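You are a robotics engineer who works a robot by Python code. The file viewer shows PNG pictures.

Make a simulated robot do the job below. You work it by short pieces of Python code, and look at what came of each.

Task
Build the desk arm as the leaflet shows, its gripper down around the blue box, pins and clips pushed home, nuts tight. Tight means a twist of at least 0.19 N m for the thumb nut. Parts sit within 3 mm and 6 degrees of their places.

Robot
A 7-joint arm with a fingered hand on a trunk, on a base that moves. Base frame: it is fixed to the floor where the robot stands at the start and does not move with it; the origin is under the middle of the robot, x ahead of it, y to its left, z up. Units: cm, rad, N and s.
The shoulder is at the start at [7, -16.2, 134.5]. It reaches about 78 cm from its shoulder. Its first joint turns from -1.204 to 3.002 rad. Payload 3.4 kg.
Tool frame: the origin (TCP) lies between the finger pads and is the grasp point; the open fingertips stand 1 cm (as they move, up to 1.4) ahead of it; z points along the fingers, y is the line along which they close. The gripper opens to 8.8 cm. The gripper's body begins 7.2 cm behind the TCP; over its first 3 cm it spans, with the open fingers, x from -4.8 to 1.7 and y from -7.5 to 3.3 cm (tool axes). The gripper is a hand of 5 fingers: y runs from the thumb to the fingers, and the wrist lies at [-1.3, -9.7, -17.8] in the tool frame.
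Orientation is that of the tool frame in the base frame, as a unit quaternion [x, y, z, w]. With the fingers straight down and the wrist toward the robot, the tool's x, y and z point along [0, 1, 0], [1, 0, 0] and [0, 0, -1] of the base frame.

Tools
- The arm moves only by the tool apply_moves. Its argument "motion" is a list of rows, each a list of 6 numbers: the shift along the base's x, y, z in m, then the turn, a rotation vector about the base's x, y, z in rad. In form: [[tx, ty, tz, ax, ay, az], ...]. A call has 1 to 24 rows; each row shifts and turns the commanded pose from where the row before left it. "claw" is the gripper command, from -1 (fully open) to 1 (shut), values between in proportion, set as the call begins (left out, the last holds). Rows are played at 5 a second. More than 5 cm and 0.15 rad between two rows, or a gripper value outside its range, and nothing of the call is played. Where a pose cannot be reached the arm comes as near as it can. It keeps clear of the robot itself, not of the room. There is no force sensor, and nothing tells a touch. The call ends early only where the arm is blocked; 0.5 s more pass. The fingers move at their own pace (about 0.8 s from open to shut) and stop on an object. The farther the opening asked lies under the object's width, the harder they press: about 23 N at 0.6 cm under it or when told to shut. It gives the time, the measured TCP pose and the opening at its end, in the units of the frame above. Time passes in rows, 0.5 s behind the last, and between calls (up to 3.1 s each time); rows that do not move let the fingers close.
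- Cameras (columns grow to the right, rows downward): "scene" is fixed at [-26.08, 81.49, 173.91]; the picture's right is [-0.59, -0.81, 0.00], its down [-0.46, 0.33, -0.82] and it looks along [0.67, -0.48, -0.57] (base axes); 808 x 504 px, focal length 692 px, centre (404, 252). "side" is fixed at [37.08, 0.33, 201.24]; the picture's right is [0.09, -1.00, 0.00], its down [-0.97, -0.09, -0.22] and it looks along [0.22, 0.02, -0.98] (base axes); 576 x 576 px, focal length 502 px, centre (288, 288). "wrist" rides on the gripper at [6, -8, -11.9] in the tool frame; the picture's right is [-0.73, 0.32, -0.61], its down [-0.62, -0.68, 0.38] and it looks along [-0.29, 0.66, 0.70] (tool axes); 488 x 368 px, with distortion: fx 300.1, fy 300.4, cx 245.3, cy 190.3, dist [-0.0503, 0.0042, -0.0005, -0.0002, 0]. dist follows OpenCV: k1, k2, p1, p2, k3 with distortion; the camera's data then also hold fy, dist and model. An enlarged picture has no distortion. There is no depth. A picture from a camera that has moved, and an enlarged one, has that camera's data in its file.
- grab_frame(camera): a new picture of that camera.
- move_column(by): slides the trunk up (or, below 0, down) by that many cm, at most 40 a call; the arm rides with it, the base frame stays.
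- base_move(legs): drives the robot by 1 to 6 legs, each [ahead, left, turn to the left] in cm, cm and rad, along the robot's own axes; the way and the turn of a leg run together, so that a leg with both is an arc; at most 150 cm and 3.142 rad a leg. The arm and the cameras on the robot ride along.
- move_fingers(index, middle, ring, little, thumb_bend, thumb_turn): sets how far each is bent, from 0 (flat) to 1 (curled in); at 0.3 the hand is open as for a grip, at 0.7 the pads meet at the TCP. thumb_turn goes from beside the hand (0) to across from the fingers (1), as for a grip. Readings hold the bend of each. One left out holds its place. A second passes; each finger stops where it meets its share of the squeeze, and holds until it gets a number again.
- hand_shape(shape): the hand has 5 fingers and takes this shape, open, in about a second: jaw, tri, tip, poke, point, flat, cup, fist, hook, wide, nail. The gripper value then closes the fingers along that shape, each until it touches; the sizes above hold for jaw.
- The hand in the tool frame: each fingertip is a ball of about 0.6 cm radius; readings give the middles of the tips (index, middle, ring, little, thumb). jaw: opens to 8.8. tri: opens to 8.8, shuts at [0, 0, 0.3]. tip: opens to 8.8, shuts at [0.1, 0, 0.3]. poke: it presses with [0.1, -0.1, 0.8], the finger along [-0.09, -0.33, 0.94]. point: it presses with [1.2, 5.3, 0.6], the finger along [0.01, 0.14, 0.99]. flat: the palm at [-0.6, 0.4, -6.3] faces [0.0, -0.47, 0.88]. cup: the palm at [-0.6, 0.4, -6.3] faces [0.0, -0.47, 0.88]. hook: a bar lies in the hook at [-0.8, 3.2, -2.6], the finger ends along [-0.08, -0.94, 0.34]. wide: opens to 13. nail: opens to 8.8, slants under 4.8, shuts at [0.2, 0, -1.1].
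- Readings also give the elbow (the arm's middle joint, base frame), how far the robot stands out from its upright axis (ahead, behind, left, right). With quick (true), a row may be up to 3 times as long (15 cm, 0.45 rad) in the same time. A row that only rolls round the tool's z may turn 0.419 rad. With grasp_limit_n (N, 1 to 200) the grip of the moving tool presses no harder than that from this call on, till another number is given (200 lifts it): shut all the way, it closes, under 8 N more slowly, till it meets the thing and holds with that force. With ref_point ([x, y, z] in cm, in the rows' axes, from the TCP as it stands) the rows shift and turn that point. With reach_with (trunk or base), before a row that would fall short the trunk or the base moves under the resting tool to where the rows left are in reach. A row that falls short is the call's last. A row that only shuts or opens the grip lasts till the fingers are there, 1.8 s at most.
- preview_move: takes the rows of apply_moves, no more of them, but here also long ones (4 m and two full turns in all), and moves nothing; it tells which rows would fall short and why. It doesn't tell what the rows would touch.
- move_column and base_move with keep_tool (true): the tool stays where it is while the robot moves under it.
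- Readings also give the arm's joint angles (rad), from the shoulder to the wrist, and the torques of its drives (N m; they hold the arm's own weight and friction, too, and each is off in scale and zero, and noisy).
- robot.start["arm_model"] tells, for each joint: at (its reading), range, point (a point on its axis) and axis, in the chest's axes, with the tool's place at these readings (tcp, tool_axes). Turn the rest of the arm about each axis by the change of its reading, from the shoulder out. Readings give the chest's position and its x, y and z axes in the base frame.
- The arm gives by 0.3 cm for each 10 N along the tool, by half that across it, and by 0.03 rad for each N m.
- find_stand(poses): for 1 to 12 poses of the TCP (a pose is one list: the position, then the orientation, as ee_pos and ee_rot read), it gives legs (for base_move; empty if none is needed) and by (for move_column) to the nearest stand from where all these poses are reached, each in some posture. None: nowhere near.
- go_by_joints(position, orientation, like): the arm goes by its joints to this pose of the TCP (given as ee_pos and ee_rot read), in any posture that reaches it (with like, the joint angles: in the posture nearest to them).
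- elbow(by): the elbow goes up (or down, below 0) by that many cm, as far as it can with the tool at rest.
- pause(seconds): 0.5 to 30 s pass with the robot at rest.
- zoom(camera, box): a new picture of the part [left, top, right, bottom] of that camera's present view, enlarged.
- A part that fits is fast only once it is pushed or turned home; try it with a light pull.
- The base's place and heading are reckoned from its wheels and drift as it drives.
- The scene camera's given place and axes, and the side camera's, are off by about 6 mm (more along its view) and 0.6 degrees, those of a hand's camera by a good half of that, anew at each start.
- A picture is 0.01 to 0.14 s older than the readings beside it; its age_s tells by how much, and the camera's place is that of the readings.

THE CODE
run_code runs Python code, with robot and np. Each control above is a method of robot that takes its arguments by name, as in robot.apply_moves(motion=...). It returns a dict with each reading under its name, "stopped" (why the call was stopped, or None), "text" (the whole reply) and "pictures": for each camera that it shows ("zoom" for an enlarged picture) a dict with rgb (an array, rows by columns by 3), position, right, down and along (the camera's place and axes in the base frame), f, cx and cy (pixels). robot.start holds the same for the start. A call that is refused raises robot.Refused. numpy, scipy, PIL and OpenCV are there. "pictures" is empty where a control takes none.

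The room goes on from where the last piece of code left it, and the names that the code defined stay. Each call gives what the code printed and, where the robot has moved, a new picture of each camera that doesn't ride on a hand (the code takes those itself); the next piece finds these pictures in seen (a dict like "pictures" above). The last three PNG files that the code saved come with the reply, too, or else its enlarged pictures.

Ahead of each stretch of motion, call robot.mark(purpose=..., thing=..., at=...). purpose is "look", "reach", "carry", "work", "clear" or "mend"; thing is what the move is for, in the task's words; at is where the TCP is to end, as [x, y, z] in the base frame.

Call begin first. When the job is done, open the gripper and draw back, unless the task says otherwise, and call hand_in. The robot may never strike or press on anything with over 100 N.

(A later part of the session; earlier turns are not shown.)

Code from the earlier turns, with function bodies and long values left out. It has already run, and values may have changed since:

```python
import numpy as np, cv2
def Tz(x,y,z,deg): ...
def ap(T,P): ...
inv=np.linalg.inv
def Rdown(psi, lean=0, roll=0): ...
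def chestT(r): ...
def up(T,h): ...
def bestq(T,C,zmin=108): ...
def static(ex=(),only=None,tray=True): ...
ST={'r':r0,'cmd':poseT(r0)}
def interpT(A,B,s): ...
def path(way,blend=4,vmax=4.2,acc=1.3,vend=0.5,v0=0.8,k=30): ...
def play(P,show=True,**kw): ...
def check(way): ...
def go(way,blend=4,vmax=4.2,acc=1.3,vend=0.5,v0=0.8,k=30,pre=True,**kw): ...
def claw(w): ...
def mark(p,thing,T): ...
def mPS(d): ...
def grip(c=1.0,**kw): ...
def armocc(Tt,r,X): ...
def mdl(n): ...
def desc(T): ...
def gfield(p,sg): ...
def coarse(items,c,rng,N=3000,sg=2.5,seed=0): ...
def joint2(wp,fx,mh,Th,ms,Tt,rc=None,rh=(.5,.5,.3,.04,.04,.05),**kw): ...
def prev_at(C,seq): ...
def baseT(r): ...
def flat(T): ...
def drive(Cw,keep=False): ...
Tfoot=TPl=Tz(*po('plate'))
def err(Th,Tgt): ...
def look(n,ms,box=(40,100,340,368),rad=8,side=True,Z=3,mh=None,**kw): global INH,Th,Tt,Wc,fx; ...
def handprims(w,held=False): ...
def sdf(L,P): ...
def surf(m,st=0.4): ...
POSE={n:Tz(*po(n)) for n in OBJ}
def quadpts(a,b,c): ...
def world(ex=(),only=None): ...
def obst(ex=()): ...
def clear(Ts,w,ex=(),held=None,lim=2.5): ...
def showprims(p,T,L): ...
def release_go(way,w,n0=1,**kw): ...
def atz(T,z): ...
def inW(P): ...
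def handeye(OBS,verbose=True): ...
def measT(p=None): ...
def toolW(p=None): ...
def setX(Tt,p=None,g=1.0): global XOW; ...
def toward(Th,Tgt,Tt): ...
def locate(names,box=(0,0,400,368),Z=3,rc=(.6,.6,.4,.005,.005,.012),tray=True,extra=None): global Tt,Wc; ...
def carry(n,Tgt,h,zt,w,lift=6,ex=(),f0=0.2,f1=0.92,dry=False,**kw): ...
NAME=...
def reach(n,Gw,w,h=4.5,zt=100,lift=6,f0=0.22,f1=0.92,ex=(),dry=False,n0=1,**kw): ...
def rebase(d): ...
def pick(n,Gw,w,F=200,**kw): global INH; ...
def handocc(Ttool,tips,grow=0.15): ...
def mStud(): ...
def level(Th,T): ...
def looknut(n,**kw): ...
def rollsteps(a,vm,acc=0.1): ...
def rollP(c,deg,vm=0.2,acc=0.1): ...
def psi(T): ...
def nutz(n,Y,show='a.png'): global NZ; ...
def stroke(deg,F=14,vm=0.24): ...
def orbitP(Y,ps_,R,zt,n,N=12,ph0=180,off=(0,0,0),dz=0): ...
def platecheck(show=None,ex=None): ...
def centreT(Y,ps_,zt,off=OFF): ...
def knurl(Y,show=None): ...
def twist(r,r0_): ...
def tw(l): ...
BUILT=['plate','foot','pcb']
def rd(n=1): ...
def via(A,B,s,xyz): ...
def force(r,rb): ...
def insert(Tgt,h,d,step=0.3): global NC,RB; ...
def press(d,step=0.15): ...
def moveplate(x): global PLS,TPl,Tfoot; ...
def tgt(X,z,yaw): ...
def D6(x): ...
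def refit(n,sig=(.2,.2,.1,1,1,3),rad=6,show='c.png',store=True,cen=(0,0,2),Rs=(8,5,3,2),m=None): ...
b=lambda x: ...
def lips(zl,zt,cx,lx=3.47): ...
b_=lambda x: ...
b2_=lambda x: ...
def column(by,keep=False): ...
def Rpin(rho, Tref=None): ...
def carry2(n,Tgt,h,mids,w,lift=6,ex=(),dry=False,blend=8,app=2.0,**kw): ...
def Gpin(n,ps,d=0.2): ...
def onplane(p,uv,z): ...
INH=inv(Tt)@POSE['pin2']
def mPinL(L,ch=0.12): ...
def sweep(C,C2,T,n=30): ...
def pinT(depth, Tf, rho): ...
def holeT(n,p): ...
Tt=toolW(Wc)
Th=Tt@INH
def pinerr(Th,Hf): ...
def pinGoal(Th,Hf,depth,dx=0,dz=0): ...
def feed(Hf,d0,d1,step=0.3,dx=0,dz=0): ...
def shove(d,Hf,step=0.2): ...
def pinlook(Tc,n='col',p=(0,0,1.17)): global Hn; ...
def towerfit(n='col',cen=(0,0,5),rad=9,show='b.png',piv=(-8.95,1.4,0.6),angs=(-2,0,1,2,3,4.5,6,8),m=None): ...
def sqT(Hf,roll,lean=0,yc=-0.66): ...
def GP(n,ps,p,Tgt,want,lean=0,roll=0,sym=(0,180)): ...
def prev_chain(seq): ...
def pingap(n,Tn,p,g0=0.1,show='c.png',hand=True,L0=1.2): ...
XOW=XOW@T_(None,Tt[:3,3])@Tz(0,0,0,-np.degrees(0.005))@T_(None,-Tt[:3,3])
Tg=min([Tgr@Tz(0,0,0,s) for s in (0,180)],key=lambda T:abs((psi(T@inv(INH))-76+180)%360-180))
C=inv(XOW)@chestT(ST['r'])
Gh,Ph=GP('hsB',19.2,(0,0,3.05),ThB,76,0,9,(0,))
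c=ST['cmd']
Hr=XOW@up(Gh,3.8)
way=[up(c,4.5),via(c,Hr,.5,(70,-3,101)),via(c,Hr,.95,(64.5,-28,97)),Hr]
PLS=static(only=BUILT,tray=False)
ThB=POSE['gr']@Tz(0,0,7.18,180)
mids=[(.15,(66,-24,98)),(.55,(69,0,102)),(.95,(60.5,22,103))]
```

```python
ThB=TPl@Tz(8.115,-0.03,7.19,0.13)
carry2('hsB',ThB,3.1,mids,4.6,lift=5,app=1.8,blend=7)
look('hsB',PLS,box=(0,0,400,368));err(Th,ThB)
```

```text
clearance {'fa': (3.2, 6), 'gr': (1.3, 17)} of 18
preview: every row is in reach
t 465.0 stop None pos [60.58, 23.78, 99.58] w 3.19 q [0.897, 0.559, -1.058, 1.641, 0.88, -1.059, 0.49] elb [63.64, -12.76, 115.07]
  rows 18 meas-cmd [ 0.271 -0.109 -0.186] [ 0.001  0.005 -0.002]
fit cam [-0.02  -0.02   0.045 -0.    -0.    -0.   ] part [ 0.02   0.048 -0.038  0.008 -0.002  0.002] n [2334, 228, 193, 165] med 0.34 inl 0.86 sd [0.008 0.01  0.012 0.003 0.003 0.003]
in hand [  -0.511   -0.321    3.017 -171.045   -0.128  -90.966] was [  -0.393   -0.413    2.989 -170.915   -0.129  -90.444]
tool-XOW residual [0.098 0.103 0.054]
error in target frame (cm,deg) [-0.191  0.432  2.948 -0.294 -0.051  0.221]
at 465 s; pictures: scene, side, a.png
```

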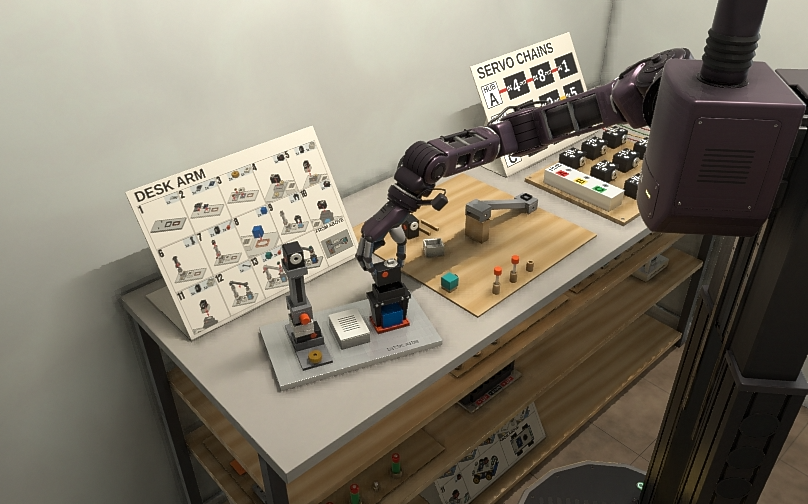

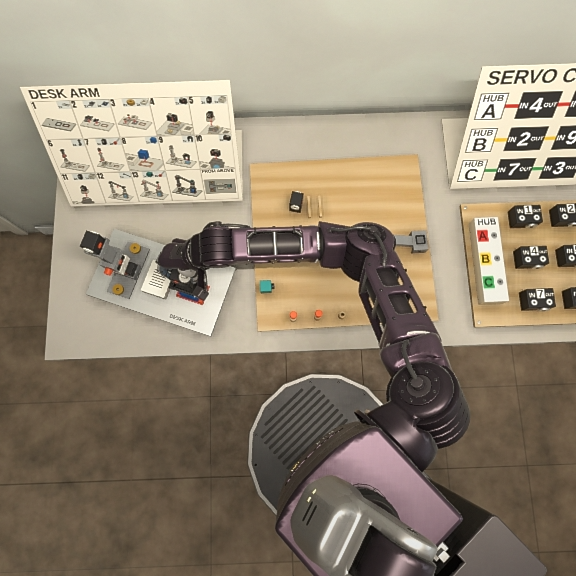

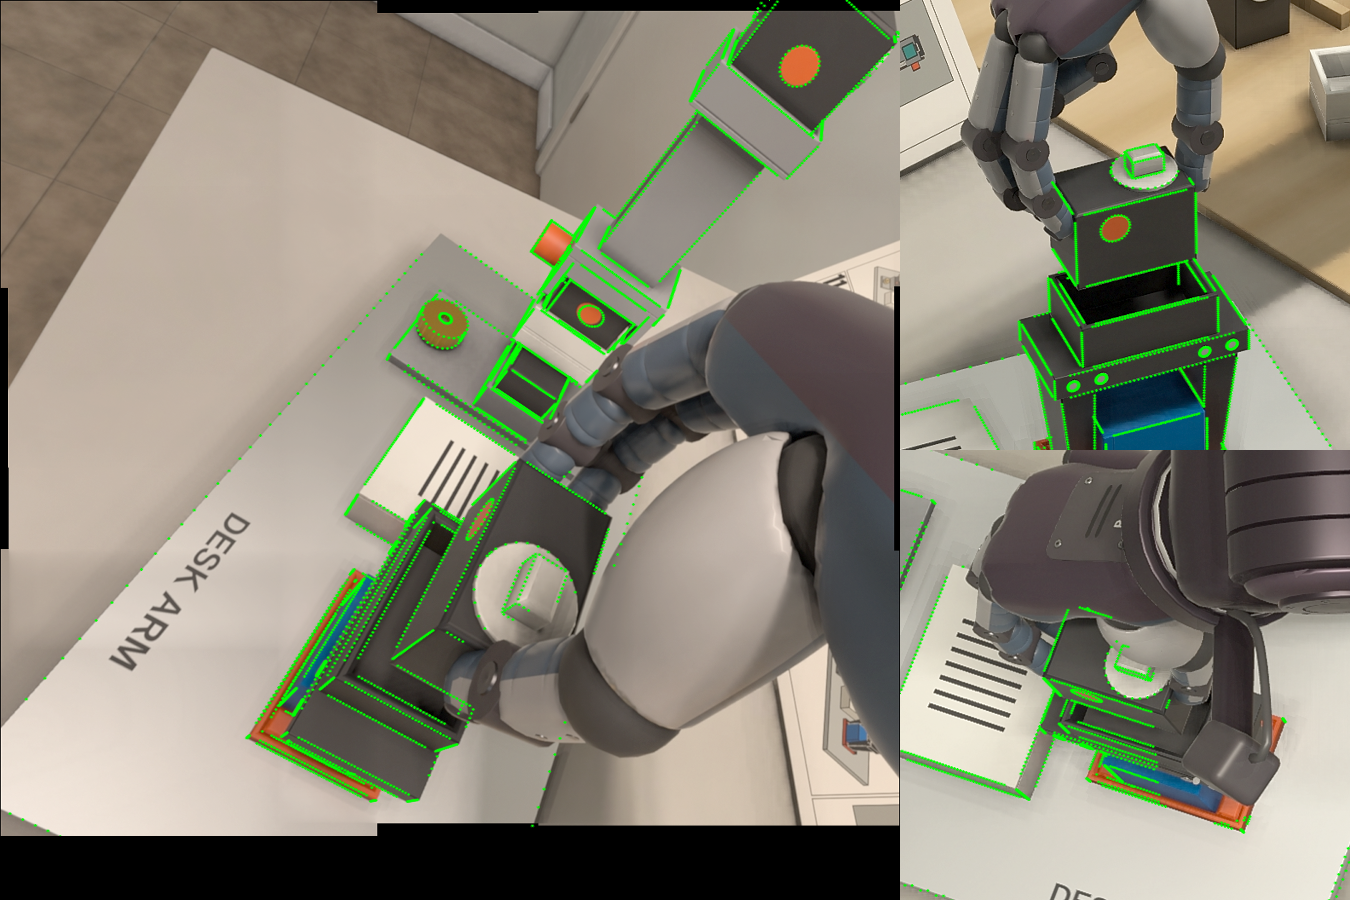

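```python
import inspect
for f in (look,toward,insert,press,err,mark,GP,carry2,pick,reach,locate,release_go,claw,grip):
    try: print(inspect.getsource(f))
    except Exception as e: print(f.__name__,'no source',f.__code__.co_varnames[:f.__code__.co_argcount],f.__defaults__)
print(err(Th,ThB))
```

```text
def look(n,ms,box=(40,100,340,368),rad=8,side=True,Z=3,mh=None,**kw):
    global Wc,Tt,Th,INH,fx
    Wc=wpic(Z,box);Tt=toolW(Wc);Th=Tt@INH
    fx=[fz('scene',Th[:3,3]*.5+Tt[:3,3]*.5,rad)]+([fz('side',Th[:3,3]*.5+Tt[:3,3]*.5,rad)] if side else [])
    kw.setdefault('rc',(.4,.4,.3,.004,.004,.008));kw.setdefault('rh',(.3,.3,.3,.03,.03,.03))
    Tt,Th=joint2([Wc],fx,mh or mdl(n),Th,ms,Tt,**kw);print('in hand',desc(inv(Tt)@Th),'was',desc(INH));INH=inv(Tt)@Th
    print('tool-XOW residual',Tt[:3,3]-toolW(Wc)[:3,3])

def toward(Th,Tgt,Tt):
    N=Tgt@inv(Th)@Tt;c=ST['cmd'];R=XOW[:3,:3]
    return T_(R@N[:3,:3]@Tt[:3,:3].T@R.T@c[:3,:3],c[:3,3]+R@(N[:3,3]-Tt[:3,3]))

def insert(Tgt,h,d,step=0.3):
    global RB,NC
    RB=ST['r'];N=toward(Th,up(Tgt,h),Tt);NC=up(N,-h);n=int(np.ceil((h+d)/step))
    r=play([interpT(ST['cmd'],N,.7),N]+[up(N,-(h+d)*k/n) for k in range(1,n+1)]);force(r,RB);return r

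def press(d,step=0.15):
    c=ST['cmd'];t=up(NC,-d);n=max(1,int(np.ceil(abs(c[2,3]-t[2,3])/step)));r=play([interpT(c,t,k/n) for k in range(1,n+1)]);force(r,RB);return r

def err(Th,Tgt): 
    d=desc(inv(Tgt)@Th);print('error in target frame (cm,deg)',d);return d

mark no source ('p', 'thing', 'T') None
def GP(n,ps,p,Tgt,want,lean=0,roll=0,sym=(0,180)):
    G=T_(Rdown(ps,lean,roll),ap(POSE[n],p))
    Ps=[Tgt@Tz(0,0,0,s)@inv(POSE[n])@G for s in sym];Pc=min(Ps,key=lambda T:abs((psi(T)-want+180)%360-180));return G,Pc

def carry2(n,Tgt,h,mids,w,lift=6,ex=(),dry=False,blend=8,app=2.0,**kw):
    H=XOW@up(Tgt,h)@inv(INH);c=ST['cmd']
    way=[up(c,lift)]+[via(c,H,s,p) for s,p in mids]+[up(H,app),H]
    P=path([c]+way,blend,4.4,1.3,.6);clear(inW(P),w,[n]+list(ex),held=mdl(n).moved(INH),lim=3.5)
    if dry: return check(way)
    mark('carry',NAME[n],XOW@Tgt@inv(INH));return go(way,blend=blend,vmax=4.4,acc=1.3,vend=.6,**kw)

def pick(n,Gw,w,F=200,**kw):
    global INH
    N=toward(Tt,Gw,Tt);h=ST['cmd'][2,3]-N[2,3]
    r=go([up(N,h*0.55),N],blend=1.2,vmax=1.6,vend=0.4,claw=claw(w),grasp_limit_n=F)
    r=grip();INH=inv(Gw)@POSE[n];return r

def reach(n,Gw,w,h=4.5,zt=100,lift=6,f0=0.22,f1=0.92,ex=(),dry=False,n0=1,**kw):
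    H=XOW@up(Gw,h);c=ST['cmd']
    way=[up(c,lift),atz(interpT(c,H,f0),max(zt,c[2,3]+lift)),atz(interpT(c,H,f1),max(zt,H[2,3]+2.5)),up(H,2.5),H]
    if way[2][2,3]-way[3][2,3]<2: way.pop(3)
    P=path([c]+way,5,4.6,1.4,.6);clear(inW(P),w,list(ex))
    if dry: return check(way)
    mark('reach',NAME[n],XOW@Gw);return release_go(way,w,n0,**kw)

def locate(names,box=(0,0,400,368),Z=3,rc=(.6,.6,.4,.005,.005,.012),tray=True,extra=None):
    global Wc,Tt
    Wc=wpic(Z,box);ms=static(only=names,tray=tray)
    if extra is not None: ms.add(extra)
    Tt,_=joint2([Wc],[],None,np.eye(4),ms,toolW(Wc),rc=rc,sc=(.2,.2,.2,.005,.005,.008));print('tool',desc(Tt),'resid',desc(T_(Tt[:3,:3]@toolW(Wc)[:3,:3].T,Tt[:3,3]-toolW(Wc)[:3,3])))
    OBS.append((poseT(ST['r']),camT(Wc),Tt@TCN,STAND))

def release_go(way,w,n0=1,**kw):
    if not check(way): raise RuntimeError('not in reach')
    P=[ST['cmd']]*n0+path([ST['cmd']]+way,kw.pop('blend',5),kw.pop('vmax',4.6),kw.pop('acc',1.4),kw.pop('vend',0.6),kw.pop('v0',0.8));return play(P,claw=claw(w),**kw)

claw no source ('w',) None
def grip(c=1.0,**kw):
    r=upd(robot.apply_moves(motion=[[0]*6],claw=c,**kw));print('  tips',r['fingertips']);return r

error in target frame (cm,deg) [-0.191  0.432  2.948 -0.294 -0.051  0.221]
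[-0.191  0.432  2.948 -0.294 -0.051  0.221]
at 465 s; pictures: none, as the robot has not moved
```

```python
mark('work','gripper servo',toward(Th,ThB,Tt))
N=toward(Th,up(ThB,2.1),Tt)
r=play([interpT(ST['cmd'],N,.6),N])
look('hsB',PLS,box=(0,0,400,368),rad=8,rh=(.1,.1,.1,.01,.01,.01));err(Th,ThB)
```

```text
t 465.7 stop None pos [60.1, 23.92, 98.72] w 3.15 q [0.88, 0.553, -1.065, 1.648, 0.846, -1.051, 0.504] elb [63.34, -12.68, 114.99]
  rows 2 meas-cmd [ 0.272  0.108 -0.198] [-0.    -0.     0.002]
fit cam [ 0.004  0.01   0.054 -0.002  0.002  0.001] part [ 0.012  0.035 -0.029  0.007 -0.005 -0.004] n [2274, 229, 197, 160] med 0.35 inl 0.82 sd [0.009 0.011 0.012 0.003 0.003 0.003]
in hand [  -0.484   -0.335    2.991 -171.278   -0.165  -90.423] was [  -0.511   -0.321    3.017 -171.045   -0.128  -90.966]
tool-XOW residual [ 0.069 -0.009  0.211]
error in target frame (cm,deg) [-0.062  0.027  2.264 -0.061  0.097 -0.267]
at 466 s; pictures: scene, side, a.png
```

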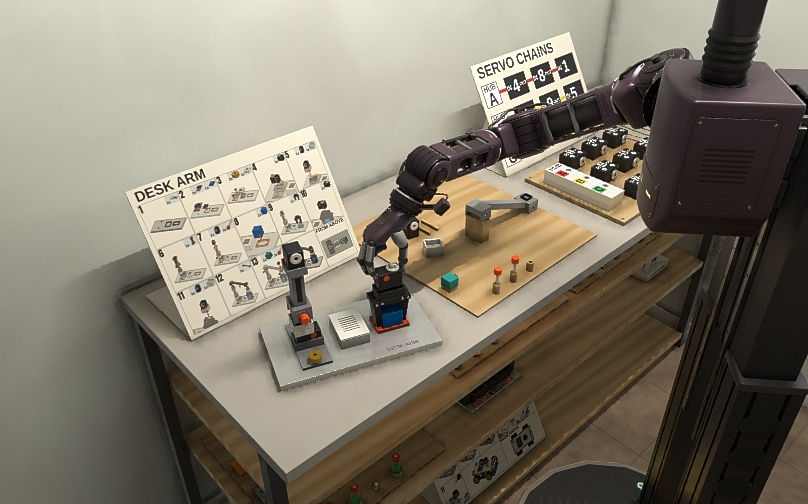

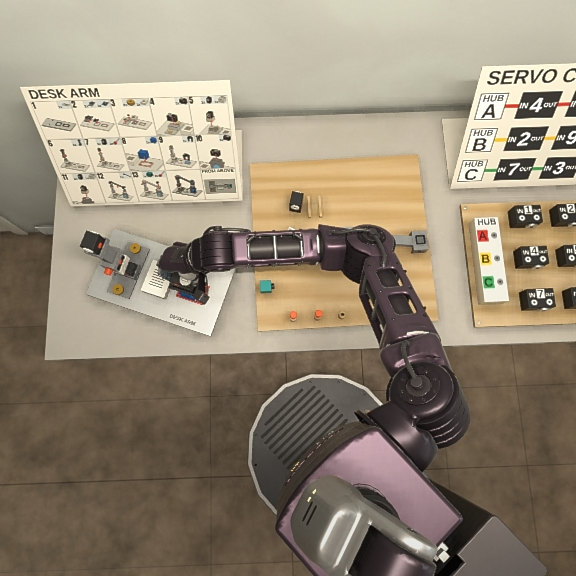

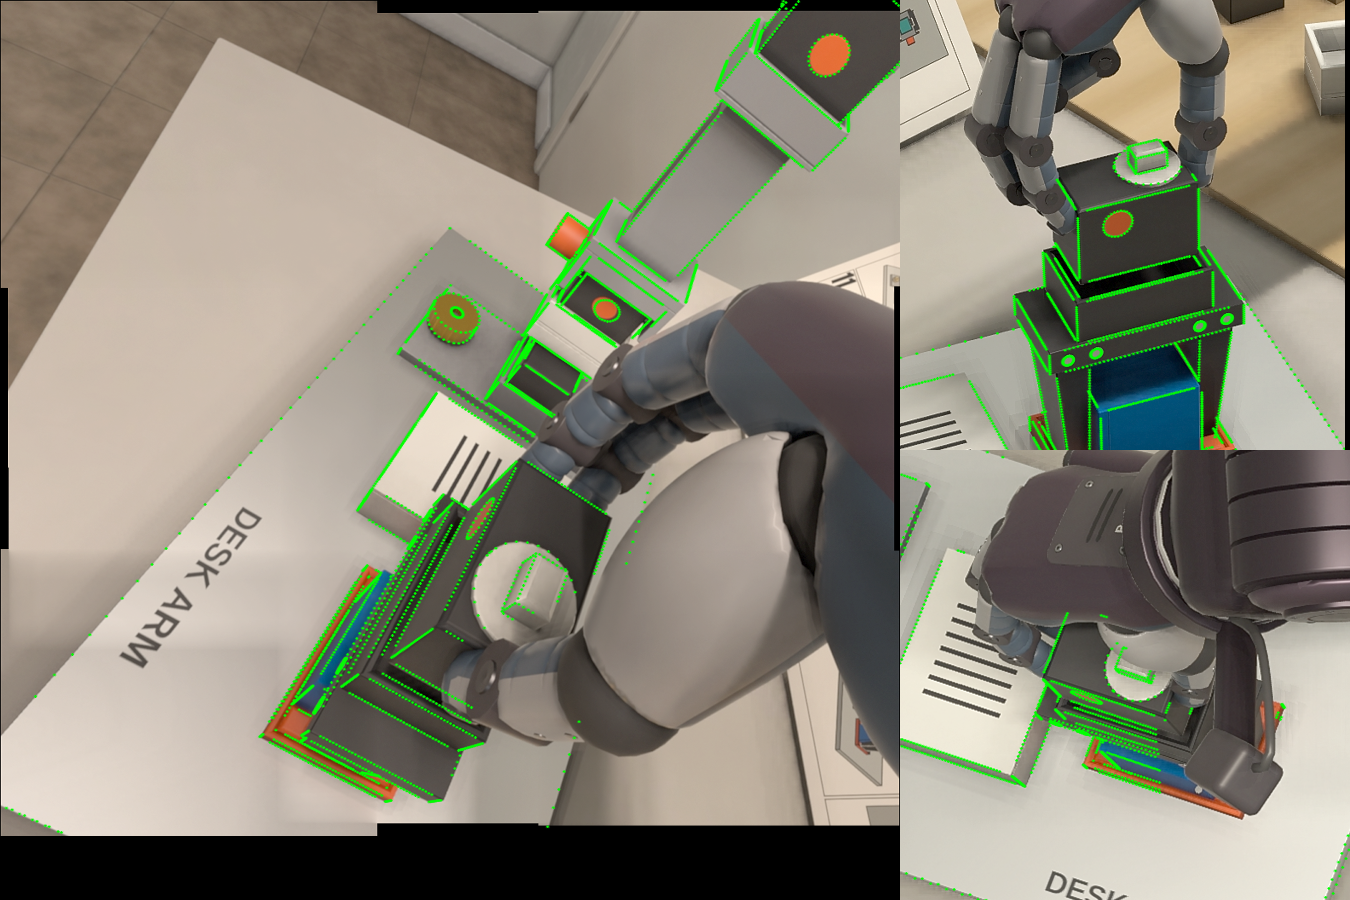

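```python
r=insert(ThB,2.0,0.2)
look('hsB',PLS,box=(0,0,400,368),rad=8,rh=(.1,.1,.1,.01,.01,.01));err(Th,ThB)
```

```text
t 468.2 stop None pos [60.07, 23.83, 96.65] w 3.22 q [0.841, 0.541, -1.075, 1.609, 0.819, -0.997, 0.489] elb [62.41, -12.7, 113.47]
  rows 10 meas-cmd [0.286 0.065 0.197] [ 0.004  0.    -0.005]
force on things (N) [-0.4 -2.6 -4.4] moment [-0.    0.04  0.09]
fit cam [-0.069  0.012  0.035 -0.002 -0.003 -0.004] part [ 0.026  0.028  0.005  0.    -0.005  0.008] n [2008, 168, 150, 128] med 0.39 inl 0.81 sd [0.021 0.018 0.013 0.005 0.006 0.004]
in hand [  -0.466   -0.364    2.957 -170.939    0.441  -90.384] was [  -0.484   -0.335    2.991 -171.278   -0.165  -90.423]
tool-XOW residual [-0.061  0.028  0.054]
error in target frame (cm,deg) [ 0.045 -0.148  0.06   0.295 -0.244 -0.202]
at 468 s; pictures: scene, side, a.png
```

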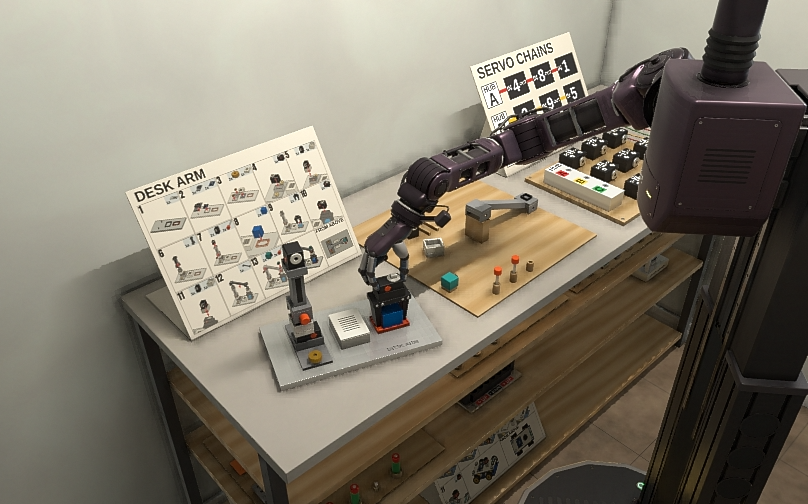

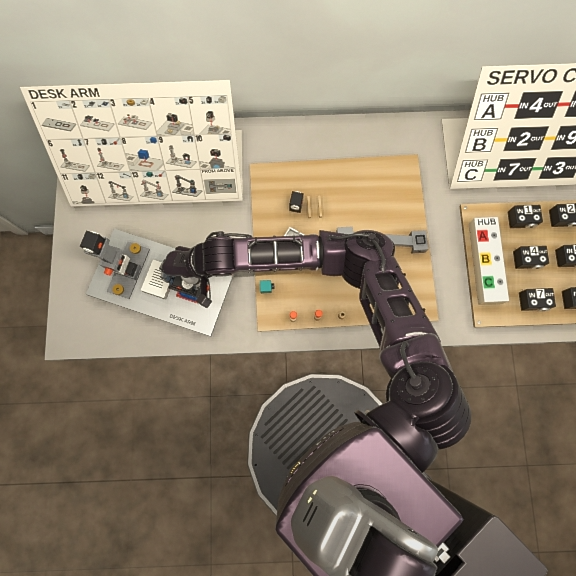

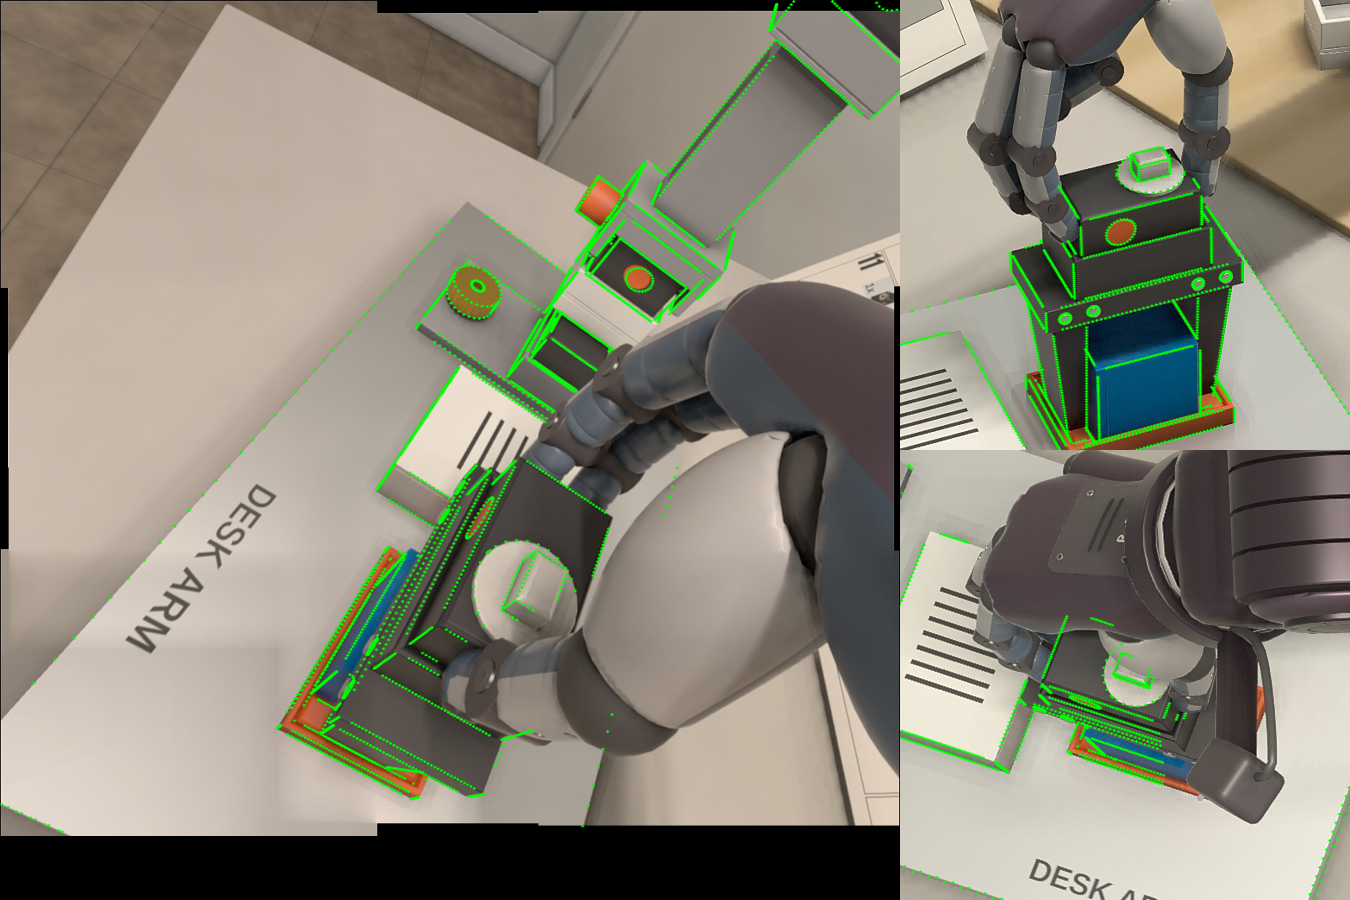

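```python
POSE['hsB']=Th.copy();BUILT.append('hsB');PLS=static(only=BUILT,tray=False)
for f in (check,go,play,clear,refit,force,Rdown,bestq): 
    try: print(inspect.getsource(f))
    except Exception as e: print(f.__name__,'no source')
print(desc(POSE['cp1']),desc(inv(TPl)@POSE['hsB']),desc(inv(TPl)@POSE['cp2']),desc(inv(TPl)@POSE['hsA']))
Tc1=TPl@Tz(8.115,-0.03,7.19,0.13)@Tz(0.9,0,3.62,0)
C=inv(XOW)@chestT(ST['r'])
for lean,roll in [(0,0),(0,5),(0,9),(0,12),(-5,9),(5,9)]:
    G,Pc=GP('cp1',-24.9,(0,0,1.8),Tc1,76,lean,roll)
    print(lean,roll,psi(G),psi(Pc),bestq(G,C,88),bestq(Pc,C,88))
```

```text
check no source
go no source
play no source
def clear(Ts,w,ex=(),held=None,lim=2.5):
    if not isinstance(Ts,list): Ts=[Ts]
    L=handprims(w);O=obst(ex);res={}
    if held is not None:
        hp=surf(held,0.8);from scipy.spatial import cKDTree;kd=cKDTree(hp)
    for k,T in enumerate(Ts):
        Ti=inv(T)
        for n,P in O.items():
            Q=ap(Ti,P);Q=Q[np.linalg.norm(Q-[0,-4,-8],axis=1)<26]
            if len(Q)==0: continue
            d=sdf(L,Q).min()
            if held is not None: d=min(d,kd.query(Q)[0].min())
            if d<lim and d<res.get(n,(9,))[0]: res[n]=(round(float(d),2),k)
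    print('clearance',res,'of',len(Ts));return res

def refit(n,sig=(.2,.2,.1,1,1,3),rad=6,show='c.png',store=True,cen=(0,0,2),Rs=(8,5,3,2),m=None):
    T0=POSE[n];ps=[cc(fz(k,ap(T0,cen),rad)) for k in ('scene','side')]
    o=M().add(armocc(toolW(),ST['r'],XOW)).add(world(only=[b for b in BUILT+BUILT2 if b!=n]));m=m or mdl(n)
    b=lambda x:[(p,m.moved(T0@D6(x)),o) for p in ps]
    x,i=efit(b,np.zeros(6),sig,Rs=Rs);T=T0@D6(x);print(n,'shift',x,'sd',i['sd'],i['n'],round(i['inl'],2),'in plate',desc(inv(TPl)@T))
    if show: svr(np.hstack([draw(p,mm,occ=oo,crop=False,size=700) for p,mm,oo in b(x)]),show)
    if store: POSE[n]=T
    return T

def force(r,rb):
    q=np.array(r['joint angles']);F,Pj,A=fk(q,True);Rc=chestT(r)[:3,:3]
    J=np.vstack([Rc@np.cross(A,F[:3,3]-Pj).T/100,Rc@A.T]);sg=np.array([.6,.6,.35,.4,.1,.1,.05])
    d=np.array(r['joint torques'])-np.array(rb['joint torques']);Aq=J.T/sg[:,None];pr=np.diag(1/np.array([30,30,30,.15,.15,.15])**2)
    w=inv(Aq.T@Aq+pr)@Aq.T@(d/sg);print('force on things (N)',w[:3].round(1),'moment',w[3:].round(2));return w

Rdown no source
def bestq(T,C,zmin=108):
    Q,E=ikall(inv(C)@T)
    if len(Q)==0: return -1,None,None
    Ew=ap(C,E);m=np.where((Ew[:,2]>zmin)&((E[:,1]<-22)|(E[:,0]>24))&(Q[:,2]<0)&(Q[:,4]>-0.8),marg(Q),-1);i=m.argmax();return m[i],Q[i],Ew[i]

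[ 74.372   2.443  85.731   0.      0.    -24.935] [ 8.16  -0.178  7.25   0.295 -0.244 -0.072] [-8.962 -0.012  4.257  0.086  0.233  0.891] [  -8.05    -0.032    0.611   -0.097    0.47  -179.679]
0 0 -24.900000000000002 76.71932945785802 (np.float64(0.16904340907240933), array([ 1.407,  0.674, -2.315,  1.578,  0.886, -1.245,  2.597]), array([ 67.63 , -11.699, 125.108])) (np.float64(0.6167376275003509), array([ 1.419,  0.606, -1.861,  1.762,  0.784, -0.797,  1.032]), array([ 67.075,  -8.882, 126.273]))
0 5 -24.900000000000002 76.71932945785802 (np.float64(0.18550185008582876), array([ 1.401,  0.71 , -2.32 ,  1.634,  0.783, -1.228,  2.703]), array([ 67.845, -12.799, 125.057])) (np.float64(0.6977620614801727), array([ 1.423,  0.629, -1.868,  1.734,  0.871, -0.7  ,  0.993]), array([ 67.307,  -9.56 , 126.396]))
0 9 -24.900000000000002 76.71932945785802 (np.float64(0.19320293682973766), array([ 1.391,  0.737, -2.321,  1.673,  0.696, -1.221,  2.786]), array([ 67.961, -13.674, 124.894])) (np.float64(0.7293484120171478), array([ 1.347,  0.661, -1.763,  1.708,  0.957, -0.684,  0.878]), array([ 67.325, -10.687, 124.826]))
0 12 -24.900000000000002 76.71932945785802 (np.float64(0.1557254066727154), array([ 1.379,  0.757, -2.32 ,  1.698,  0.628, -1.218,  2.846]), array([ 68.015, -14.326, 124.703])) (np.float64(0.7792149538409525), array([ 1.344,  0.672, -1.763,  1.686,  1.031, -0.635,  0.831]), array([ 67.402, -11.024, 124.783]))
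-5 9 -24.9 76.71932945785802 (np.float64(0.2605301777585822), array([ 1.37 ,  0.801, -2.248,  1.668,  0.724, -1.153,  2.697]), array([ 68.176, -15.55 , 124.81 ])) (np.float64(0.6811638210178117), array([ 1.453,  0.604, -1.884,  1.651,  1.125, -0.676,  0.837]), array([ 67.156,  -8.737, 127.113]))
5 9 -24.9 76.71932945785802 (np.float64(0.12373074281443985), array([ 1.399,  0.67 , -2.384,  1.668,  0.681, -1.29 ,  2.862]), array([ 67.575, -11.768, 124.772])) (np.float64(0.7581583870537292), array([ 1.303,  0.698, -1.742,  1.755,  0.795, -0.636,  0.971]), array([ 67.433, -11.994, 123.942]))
at 468 s; pictures: none, as the robot has not moved
```

```python
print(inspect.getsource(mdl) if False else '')
for lean,roll in [(0,0),(0,6),(-4,6)]:
    G,Pc=GP('cp1',-24.9,(0,0,1.8),Tc1,76,lean,roll)
    print(lean,roll);clear([G],5.0,['cp1']);clear([G],5.0,[],lim=1.5)
    print(reach('cp1',G,6.0,h=4.0,zt=102,lift=4.5,dry=True,ex=['hsB']))
```

```text
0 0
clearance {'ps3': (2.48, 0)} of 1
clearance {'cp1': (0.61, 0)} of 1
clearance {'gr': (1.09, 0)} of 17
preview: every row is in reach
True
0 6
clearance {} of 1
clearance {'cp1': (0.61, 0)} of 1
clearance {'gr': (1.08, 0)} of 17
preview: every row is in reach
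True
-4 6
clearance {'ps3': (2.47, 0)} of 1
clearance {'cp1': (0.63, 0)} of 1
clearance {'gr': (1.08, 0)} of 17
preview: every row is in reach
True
at 468 s; pictures: scene, side
```

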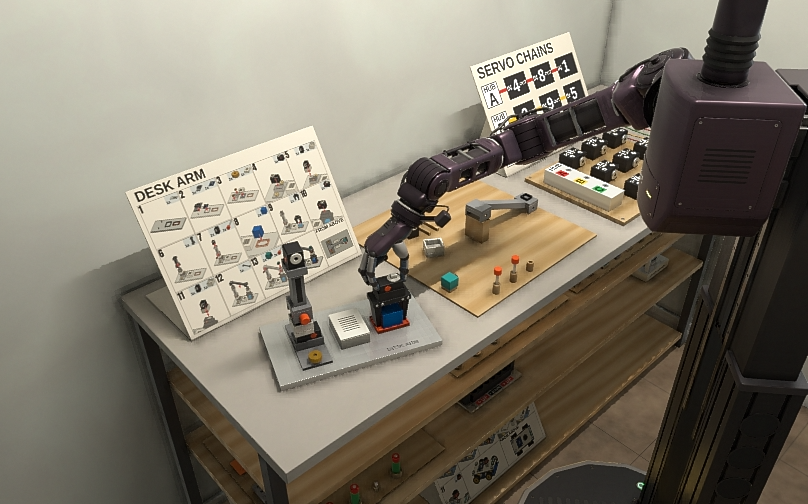

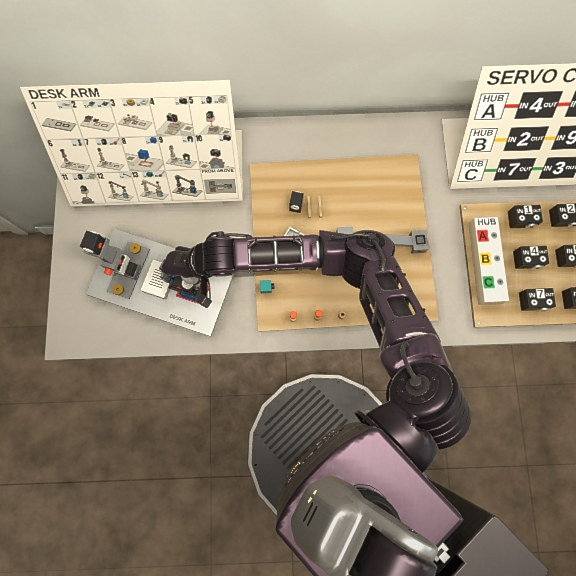

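```python
G,Pc=GP('cp1',-24.9,(0,0,1.8),Tc1,76,0,4)
r=reach('cp1',G,6.0,h=4.0,zt=102,lift=4.5,ex=['hsB'],n0=2)
locate(['cp1','ps3'])
T=refit('gr',sig=(.2,.2,.05,.5,.5,2),cen=(0,0,5),rad=8,show='b.png')
T=refit('hsB',sig=(.2,.2,.1,1,1,2),cen=(0,0,2),rad=5)
```

```text
clearance {'gr': (1.08, 0)} of 17
preview: every row is in reach
t 473.0 stop None pos [74.93, 1.03, 91.07] w 5.95 q [1.45, 0.778, -2.241, 1.717, 0.815, -1.318, 2.611] elb [68.24, -15.81, 126.83]
  rows 19 meas-cmd [ 0.311 -0.057 -0.388] [0.003 0.007 0.002]
fit cam [-0.002  0.012  0.024 -0.002  0.001 -0.001] part [0. 0. 0. 0. 0. 0.] n [601] med 0.34 inl 0.92 sd [0. 0. 0. 0. 0. 0.]
tool [  74.748    2.511   91.369 -179.721   -4.007   64.924] resid [ 0.049  0.04   0.128 -0.076 -0.054 -0.247]
gr shift [-0.021 -0.007 -0.002 -0.181  0.125 -0.157] sd [0.011 0.016 0.008 0.12  0.085 0.112] [638, 539] 0.8 in plate [  8.146  -0.036   0.013  -0.012   0.287 179.979]
hsB shift [ 0.002  0.082 -0.006 -0.508  0.063  0.243] sd [0.023 0.028 0.015 0.488 0.397 0.312] [204, 242] 0.77 in plate [ 8.162 -0.096  7.245 -0.213 -0.182  0.171]
at 473 s; pictures: scene, side, a.png, b.png, c.png
```

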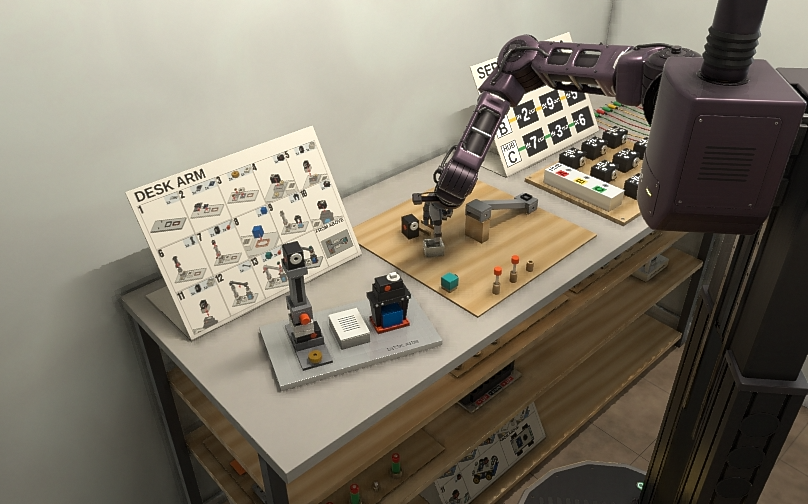

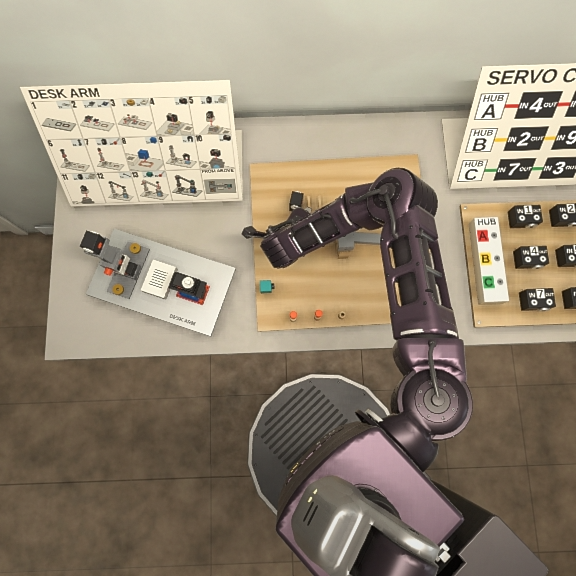

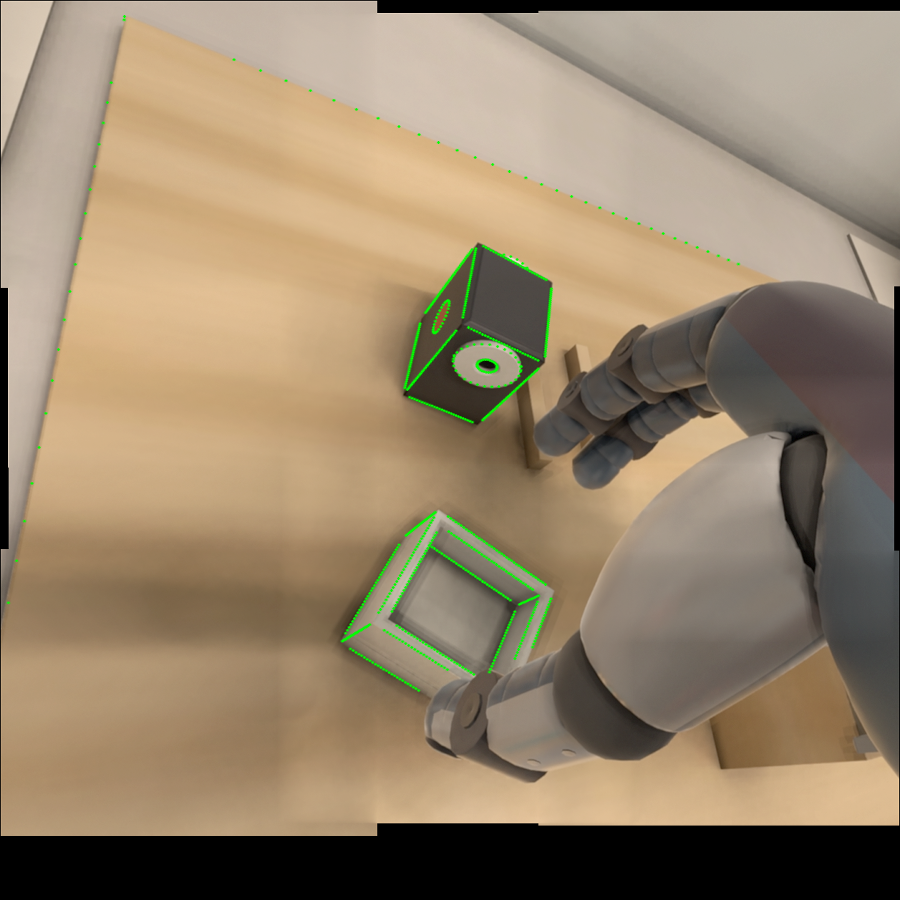

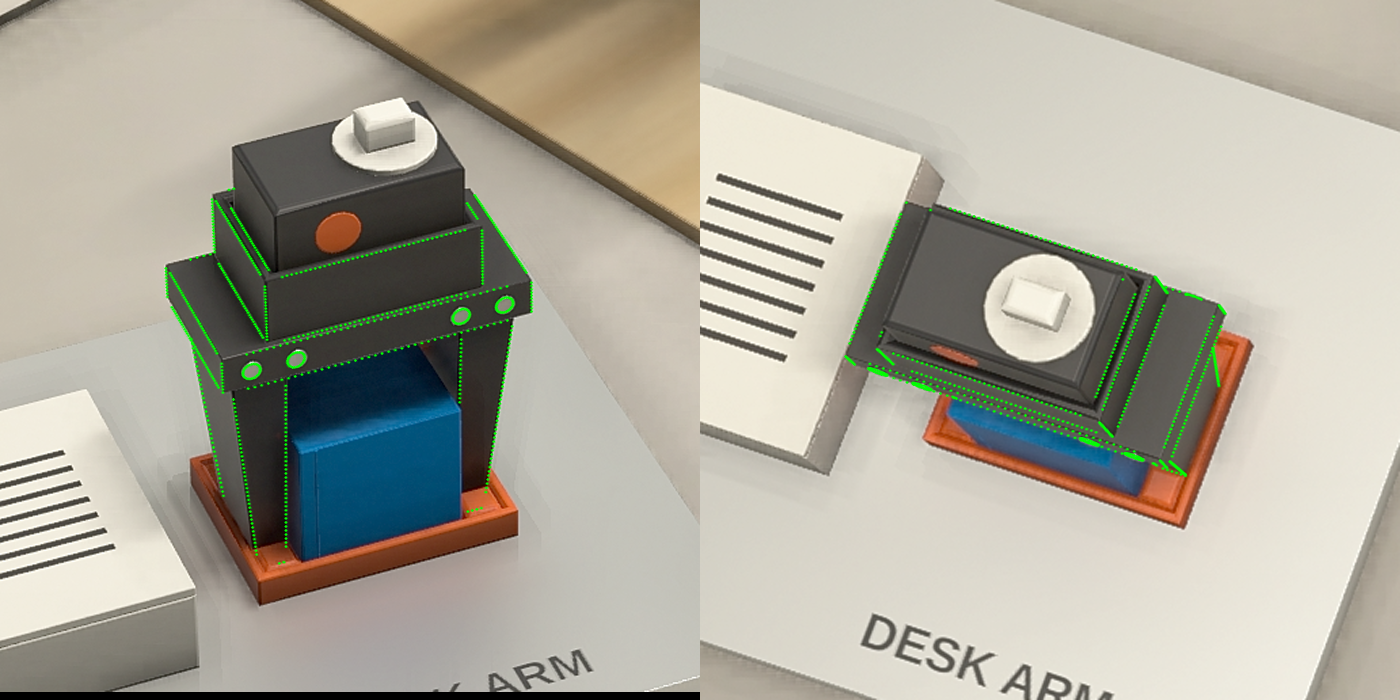

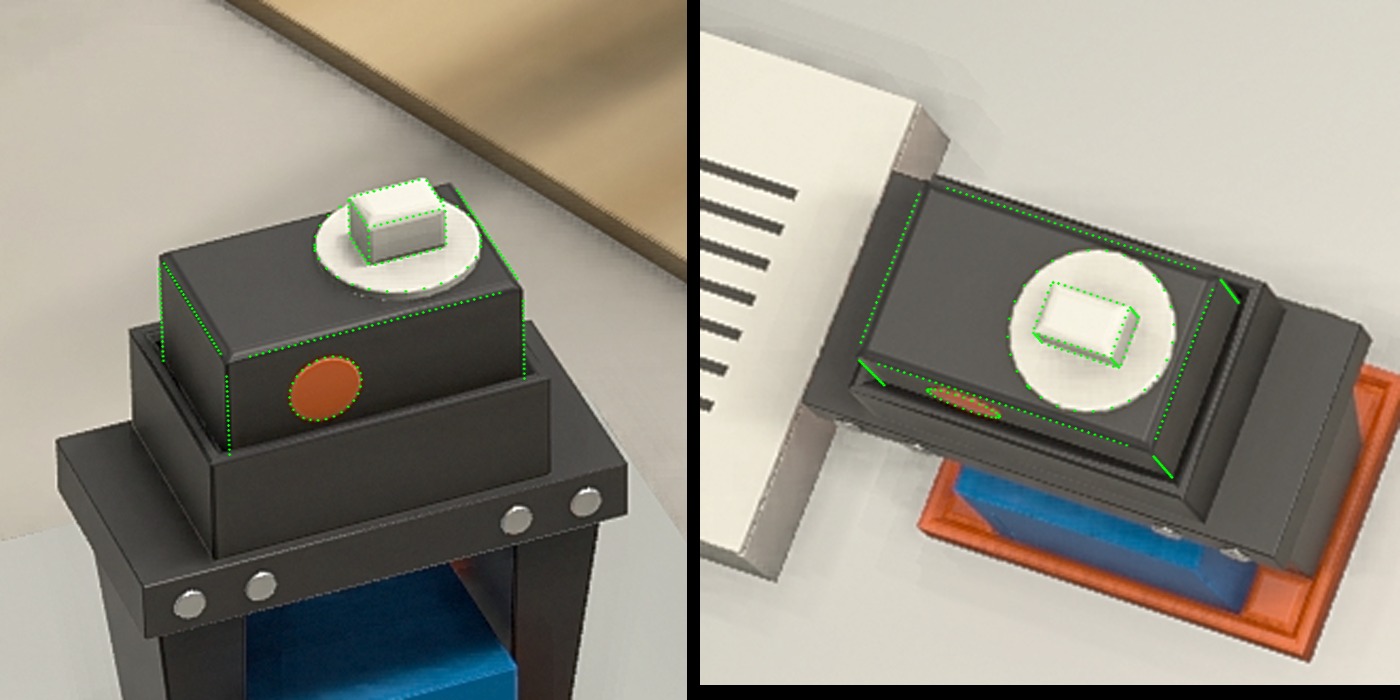

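```python
d=desc(inv(TPl)@POSE['hsB']);POSE['hsB']=TPl@Tz(d[0],d[1],d[2],d[5]);PLS=static(only=BUILT,tray=False)
Tc1=POSE['hsB']@Tz(0.9,0,3.62,0)
G,Pc=GP('cp1',-24.9,(0,0,1.8),Tc1,76,0,4)
mark('reach',NAME['cp1'],XOW@G)
r=pick('cp1',G,5.2)
Tc1=min([Tc1@Tz(0,0,0,s) for s in (0,180)],key=lambda T:abs((psi(T@inv(INH))-76+180)%360-180))
print(desc(inv(TPl)@Tc1),psi(Tc1@inv(INH)))
c=ST['cmd'];print(desc(c))
print(carry2('cp1',Tc1,2.0,[(0.35,(72.5,8,101)),(0.85,(62.5,20.5,104.5))],4.0,lift=6,dry=True))
```

```text
preview: every row is in reach
t 474.2 stop None pos [74.37, 0.94, 87.47] w 5.18 q [1.356, 0.719, -2.257, 1.62, 0.775, -1.264, 2.658] elb [67.86, -14.96, 124.56]
  rows 4 meas-cmd [ 0.126 -0.088 -0.15 ] [ 0.002  0.002 -0.001]
t 475.9 stop None pos [74.37, 0.92, 87.48] w 2.58 q [1.358, 0.719, -2.257, 1.62, 0.773, -1.264, 2.66] elb [67.86, -14.96, 124.56]
  tips [[0.69, 1.92, 0.35], [-0.8, 1.77, 0.25], [-2.15, -0.62, -5.04], [-2.96, -0.63, -5.49], [0.24, -2.28, 0.18]]
[   9.062   -0.093   10.865    0.       0.    -179.829] 76.76037234529426
[ 74.244   1.028  87.62  179.72   -4.047  64.383]
clearance {'ps3': (3.29, 0), 'hsB': (1.36, 16)} of 17
preview: every row is in reach
True
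at 476 s; pictures: scene, side
```

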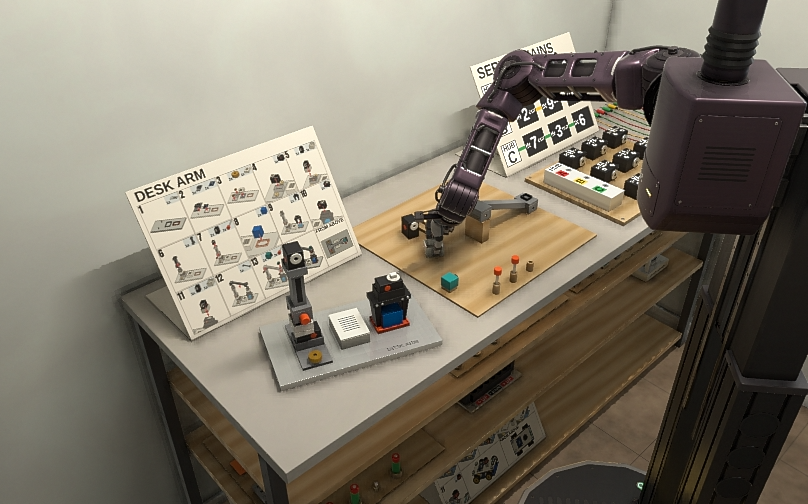

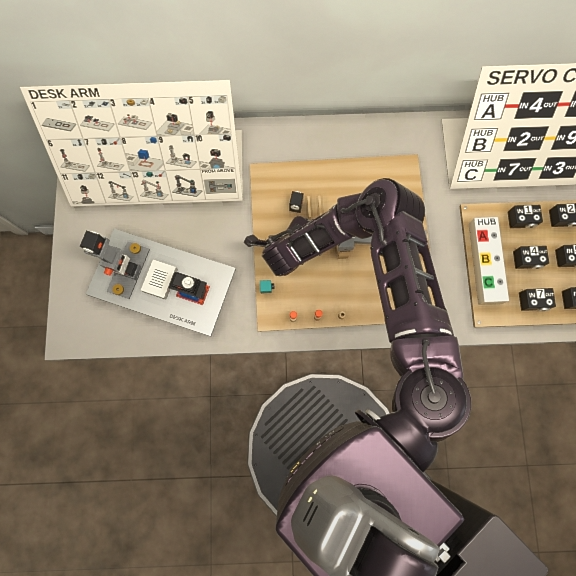

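```python
r=carry2('cp1',Tc1,1.8,[(0.35,(72.5,8,101)),(0.85,(62.5,20.5,104.5))],4.0,lift=6)
look('cp1',PLS,box=(0,0,400,368),rad=7);err(Th,Tc1)
```

```text
clearance {'ps3': (3.29, 0), 'hsB': (1.16, 16)} of 17
preview: every row is in reach
t 479.8 stop None pos [60.1, 22.72, 100.6] w 2.38 q [1.656, 0.548, -2.166, 1.747, 0.869, -0.555, 1.208] elb [66.92, -8.57, 131.99]
  rows 17 meas-cmd [ 0.276  0.123 -0.327] [-0.     0.009  0.002]
fit cam [ 0.004  0.033  0.048 -0.002  0.001  0.   ] part [ 0.002 -0.017 -0.003 -0.003 -0.002 -0.001] n [2618, 207, 207, 161] med 0.36 inl 0.82 sd [0.008 0.009 0.011 0.003 0.003 0.003]
in hand [ -0.059  -0.17    1.739 175.269  -0.133  90.235] was [ -0.126   0.      1.796 176.      0.002  90.035]
tool-XOW residual [0.021 0.007 0.102]
error in target frame (cm,deg) [ 0.022 -0.177  1.708 -0.246  0.29  -0.145]
at 480 s; pictures: scene, side, a.png
```

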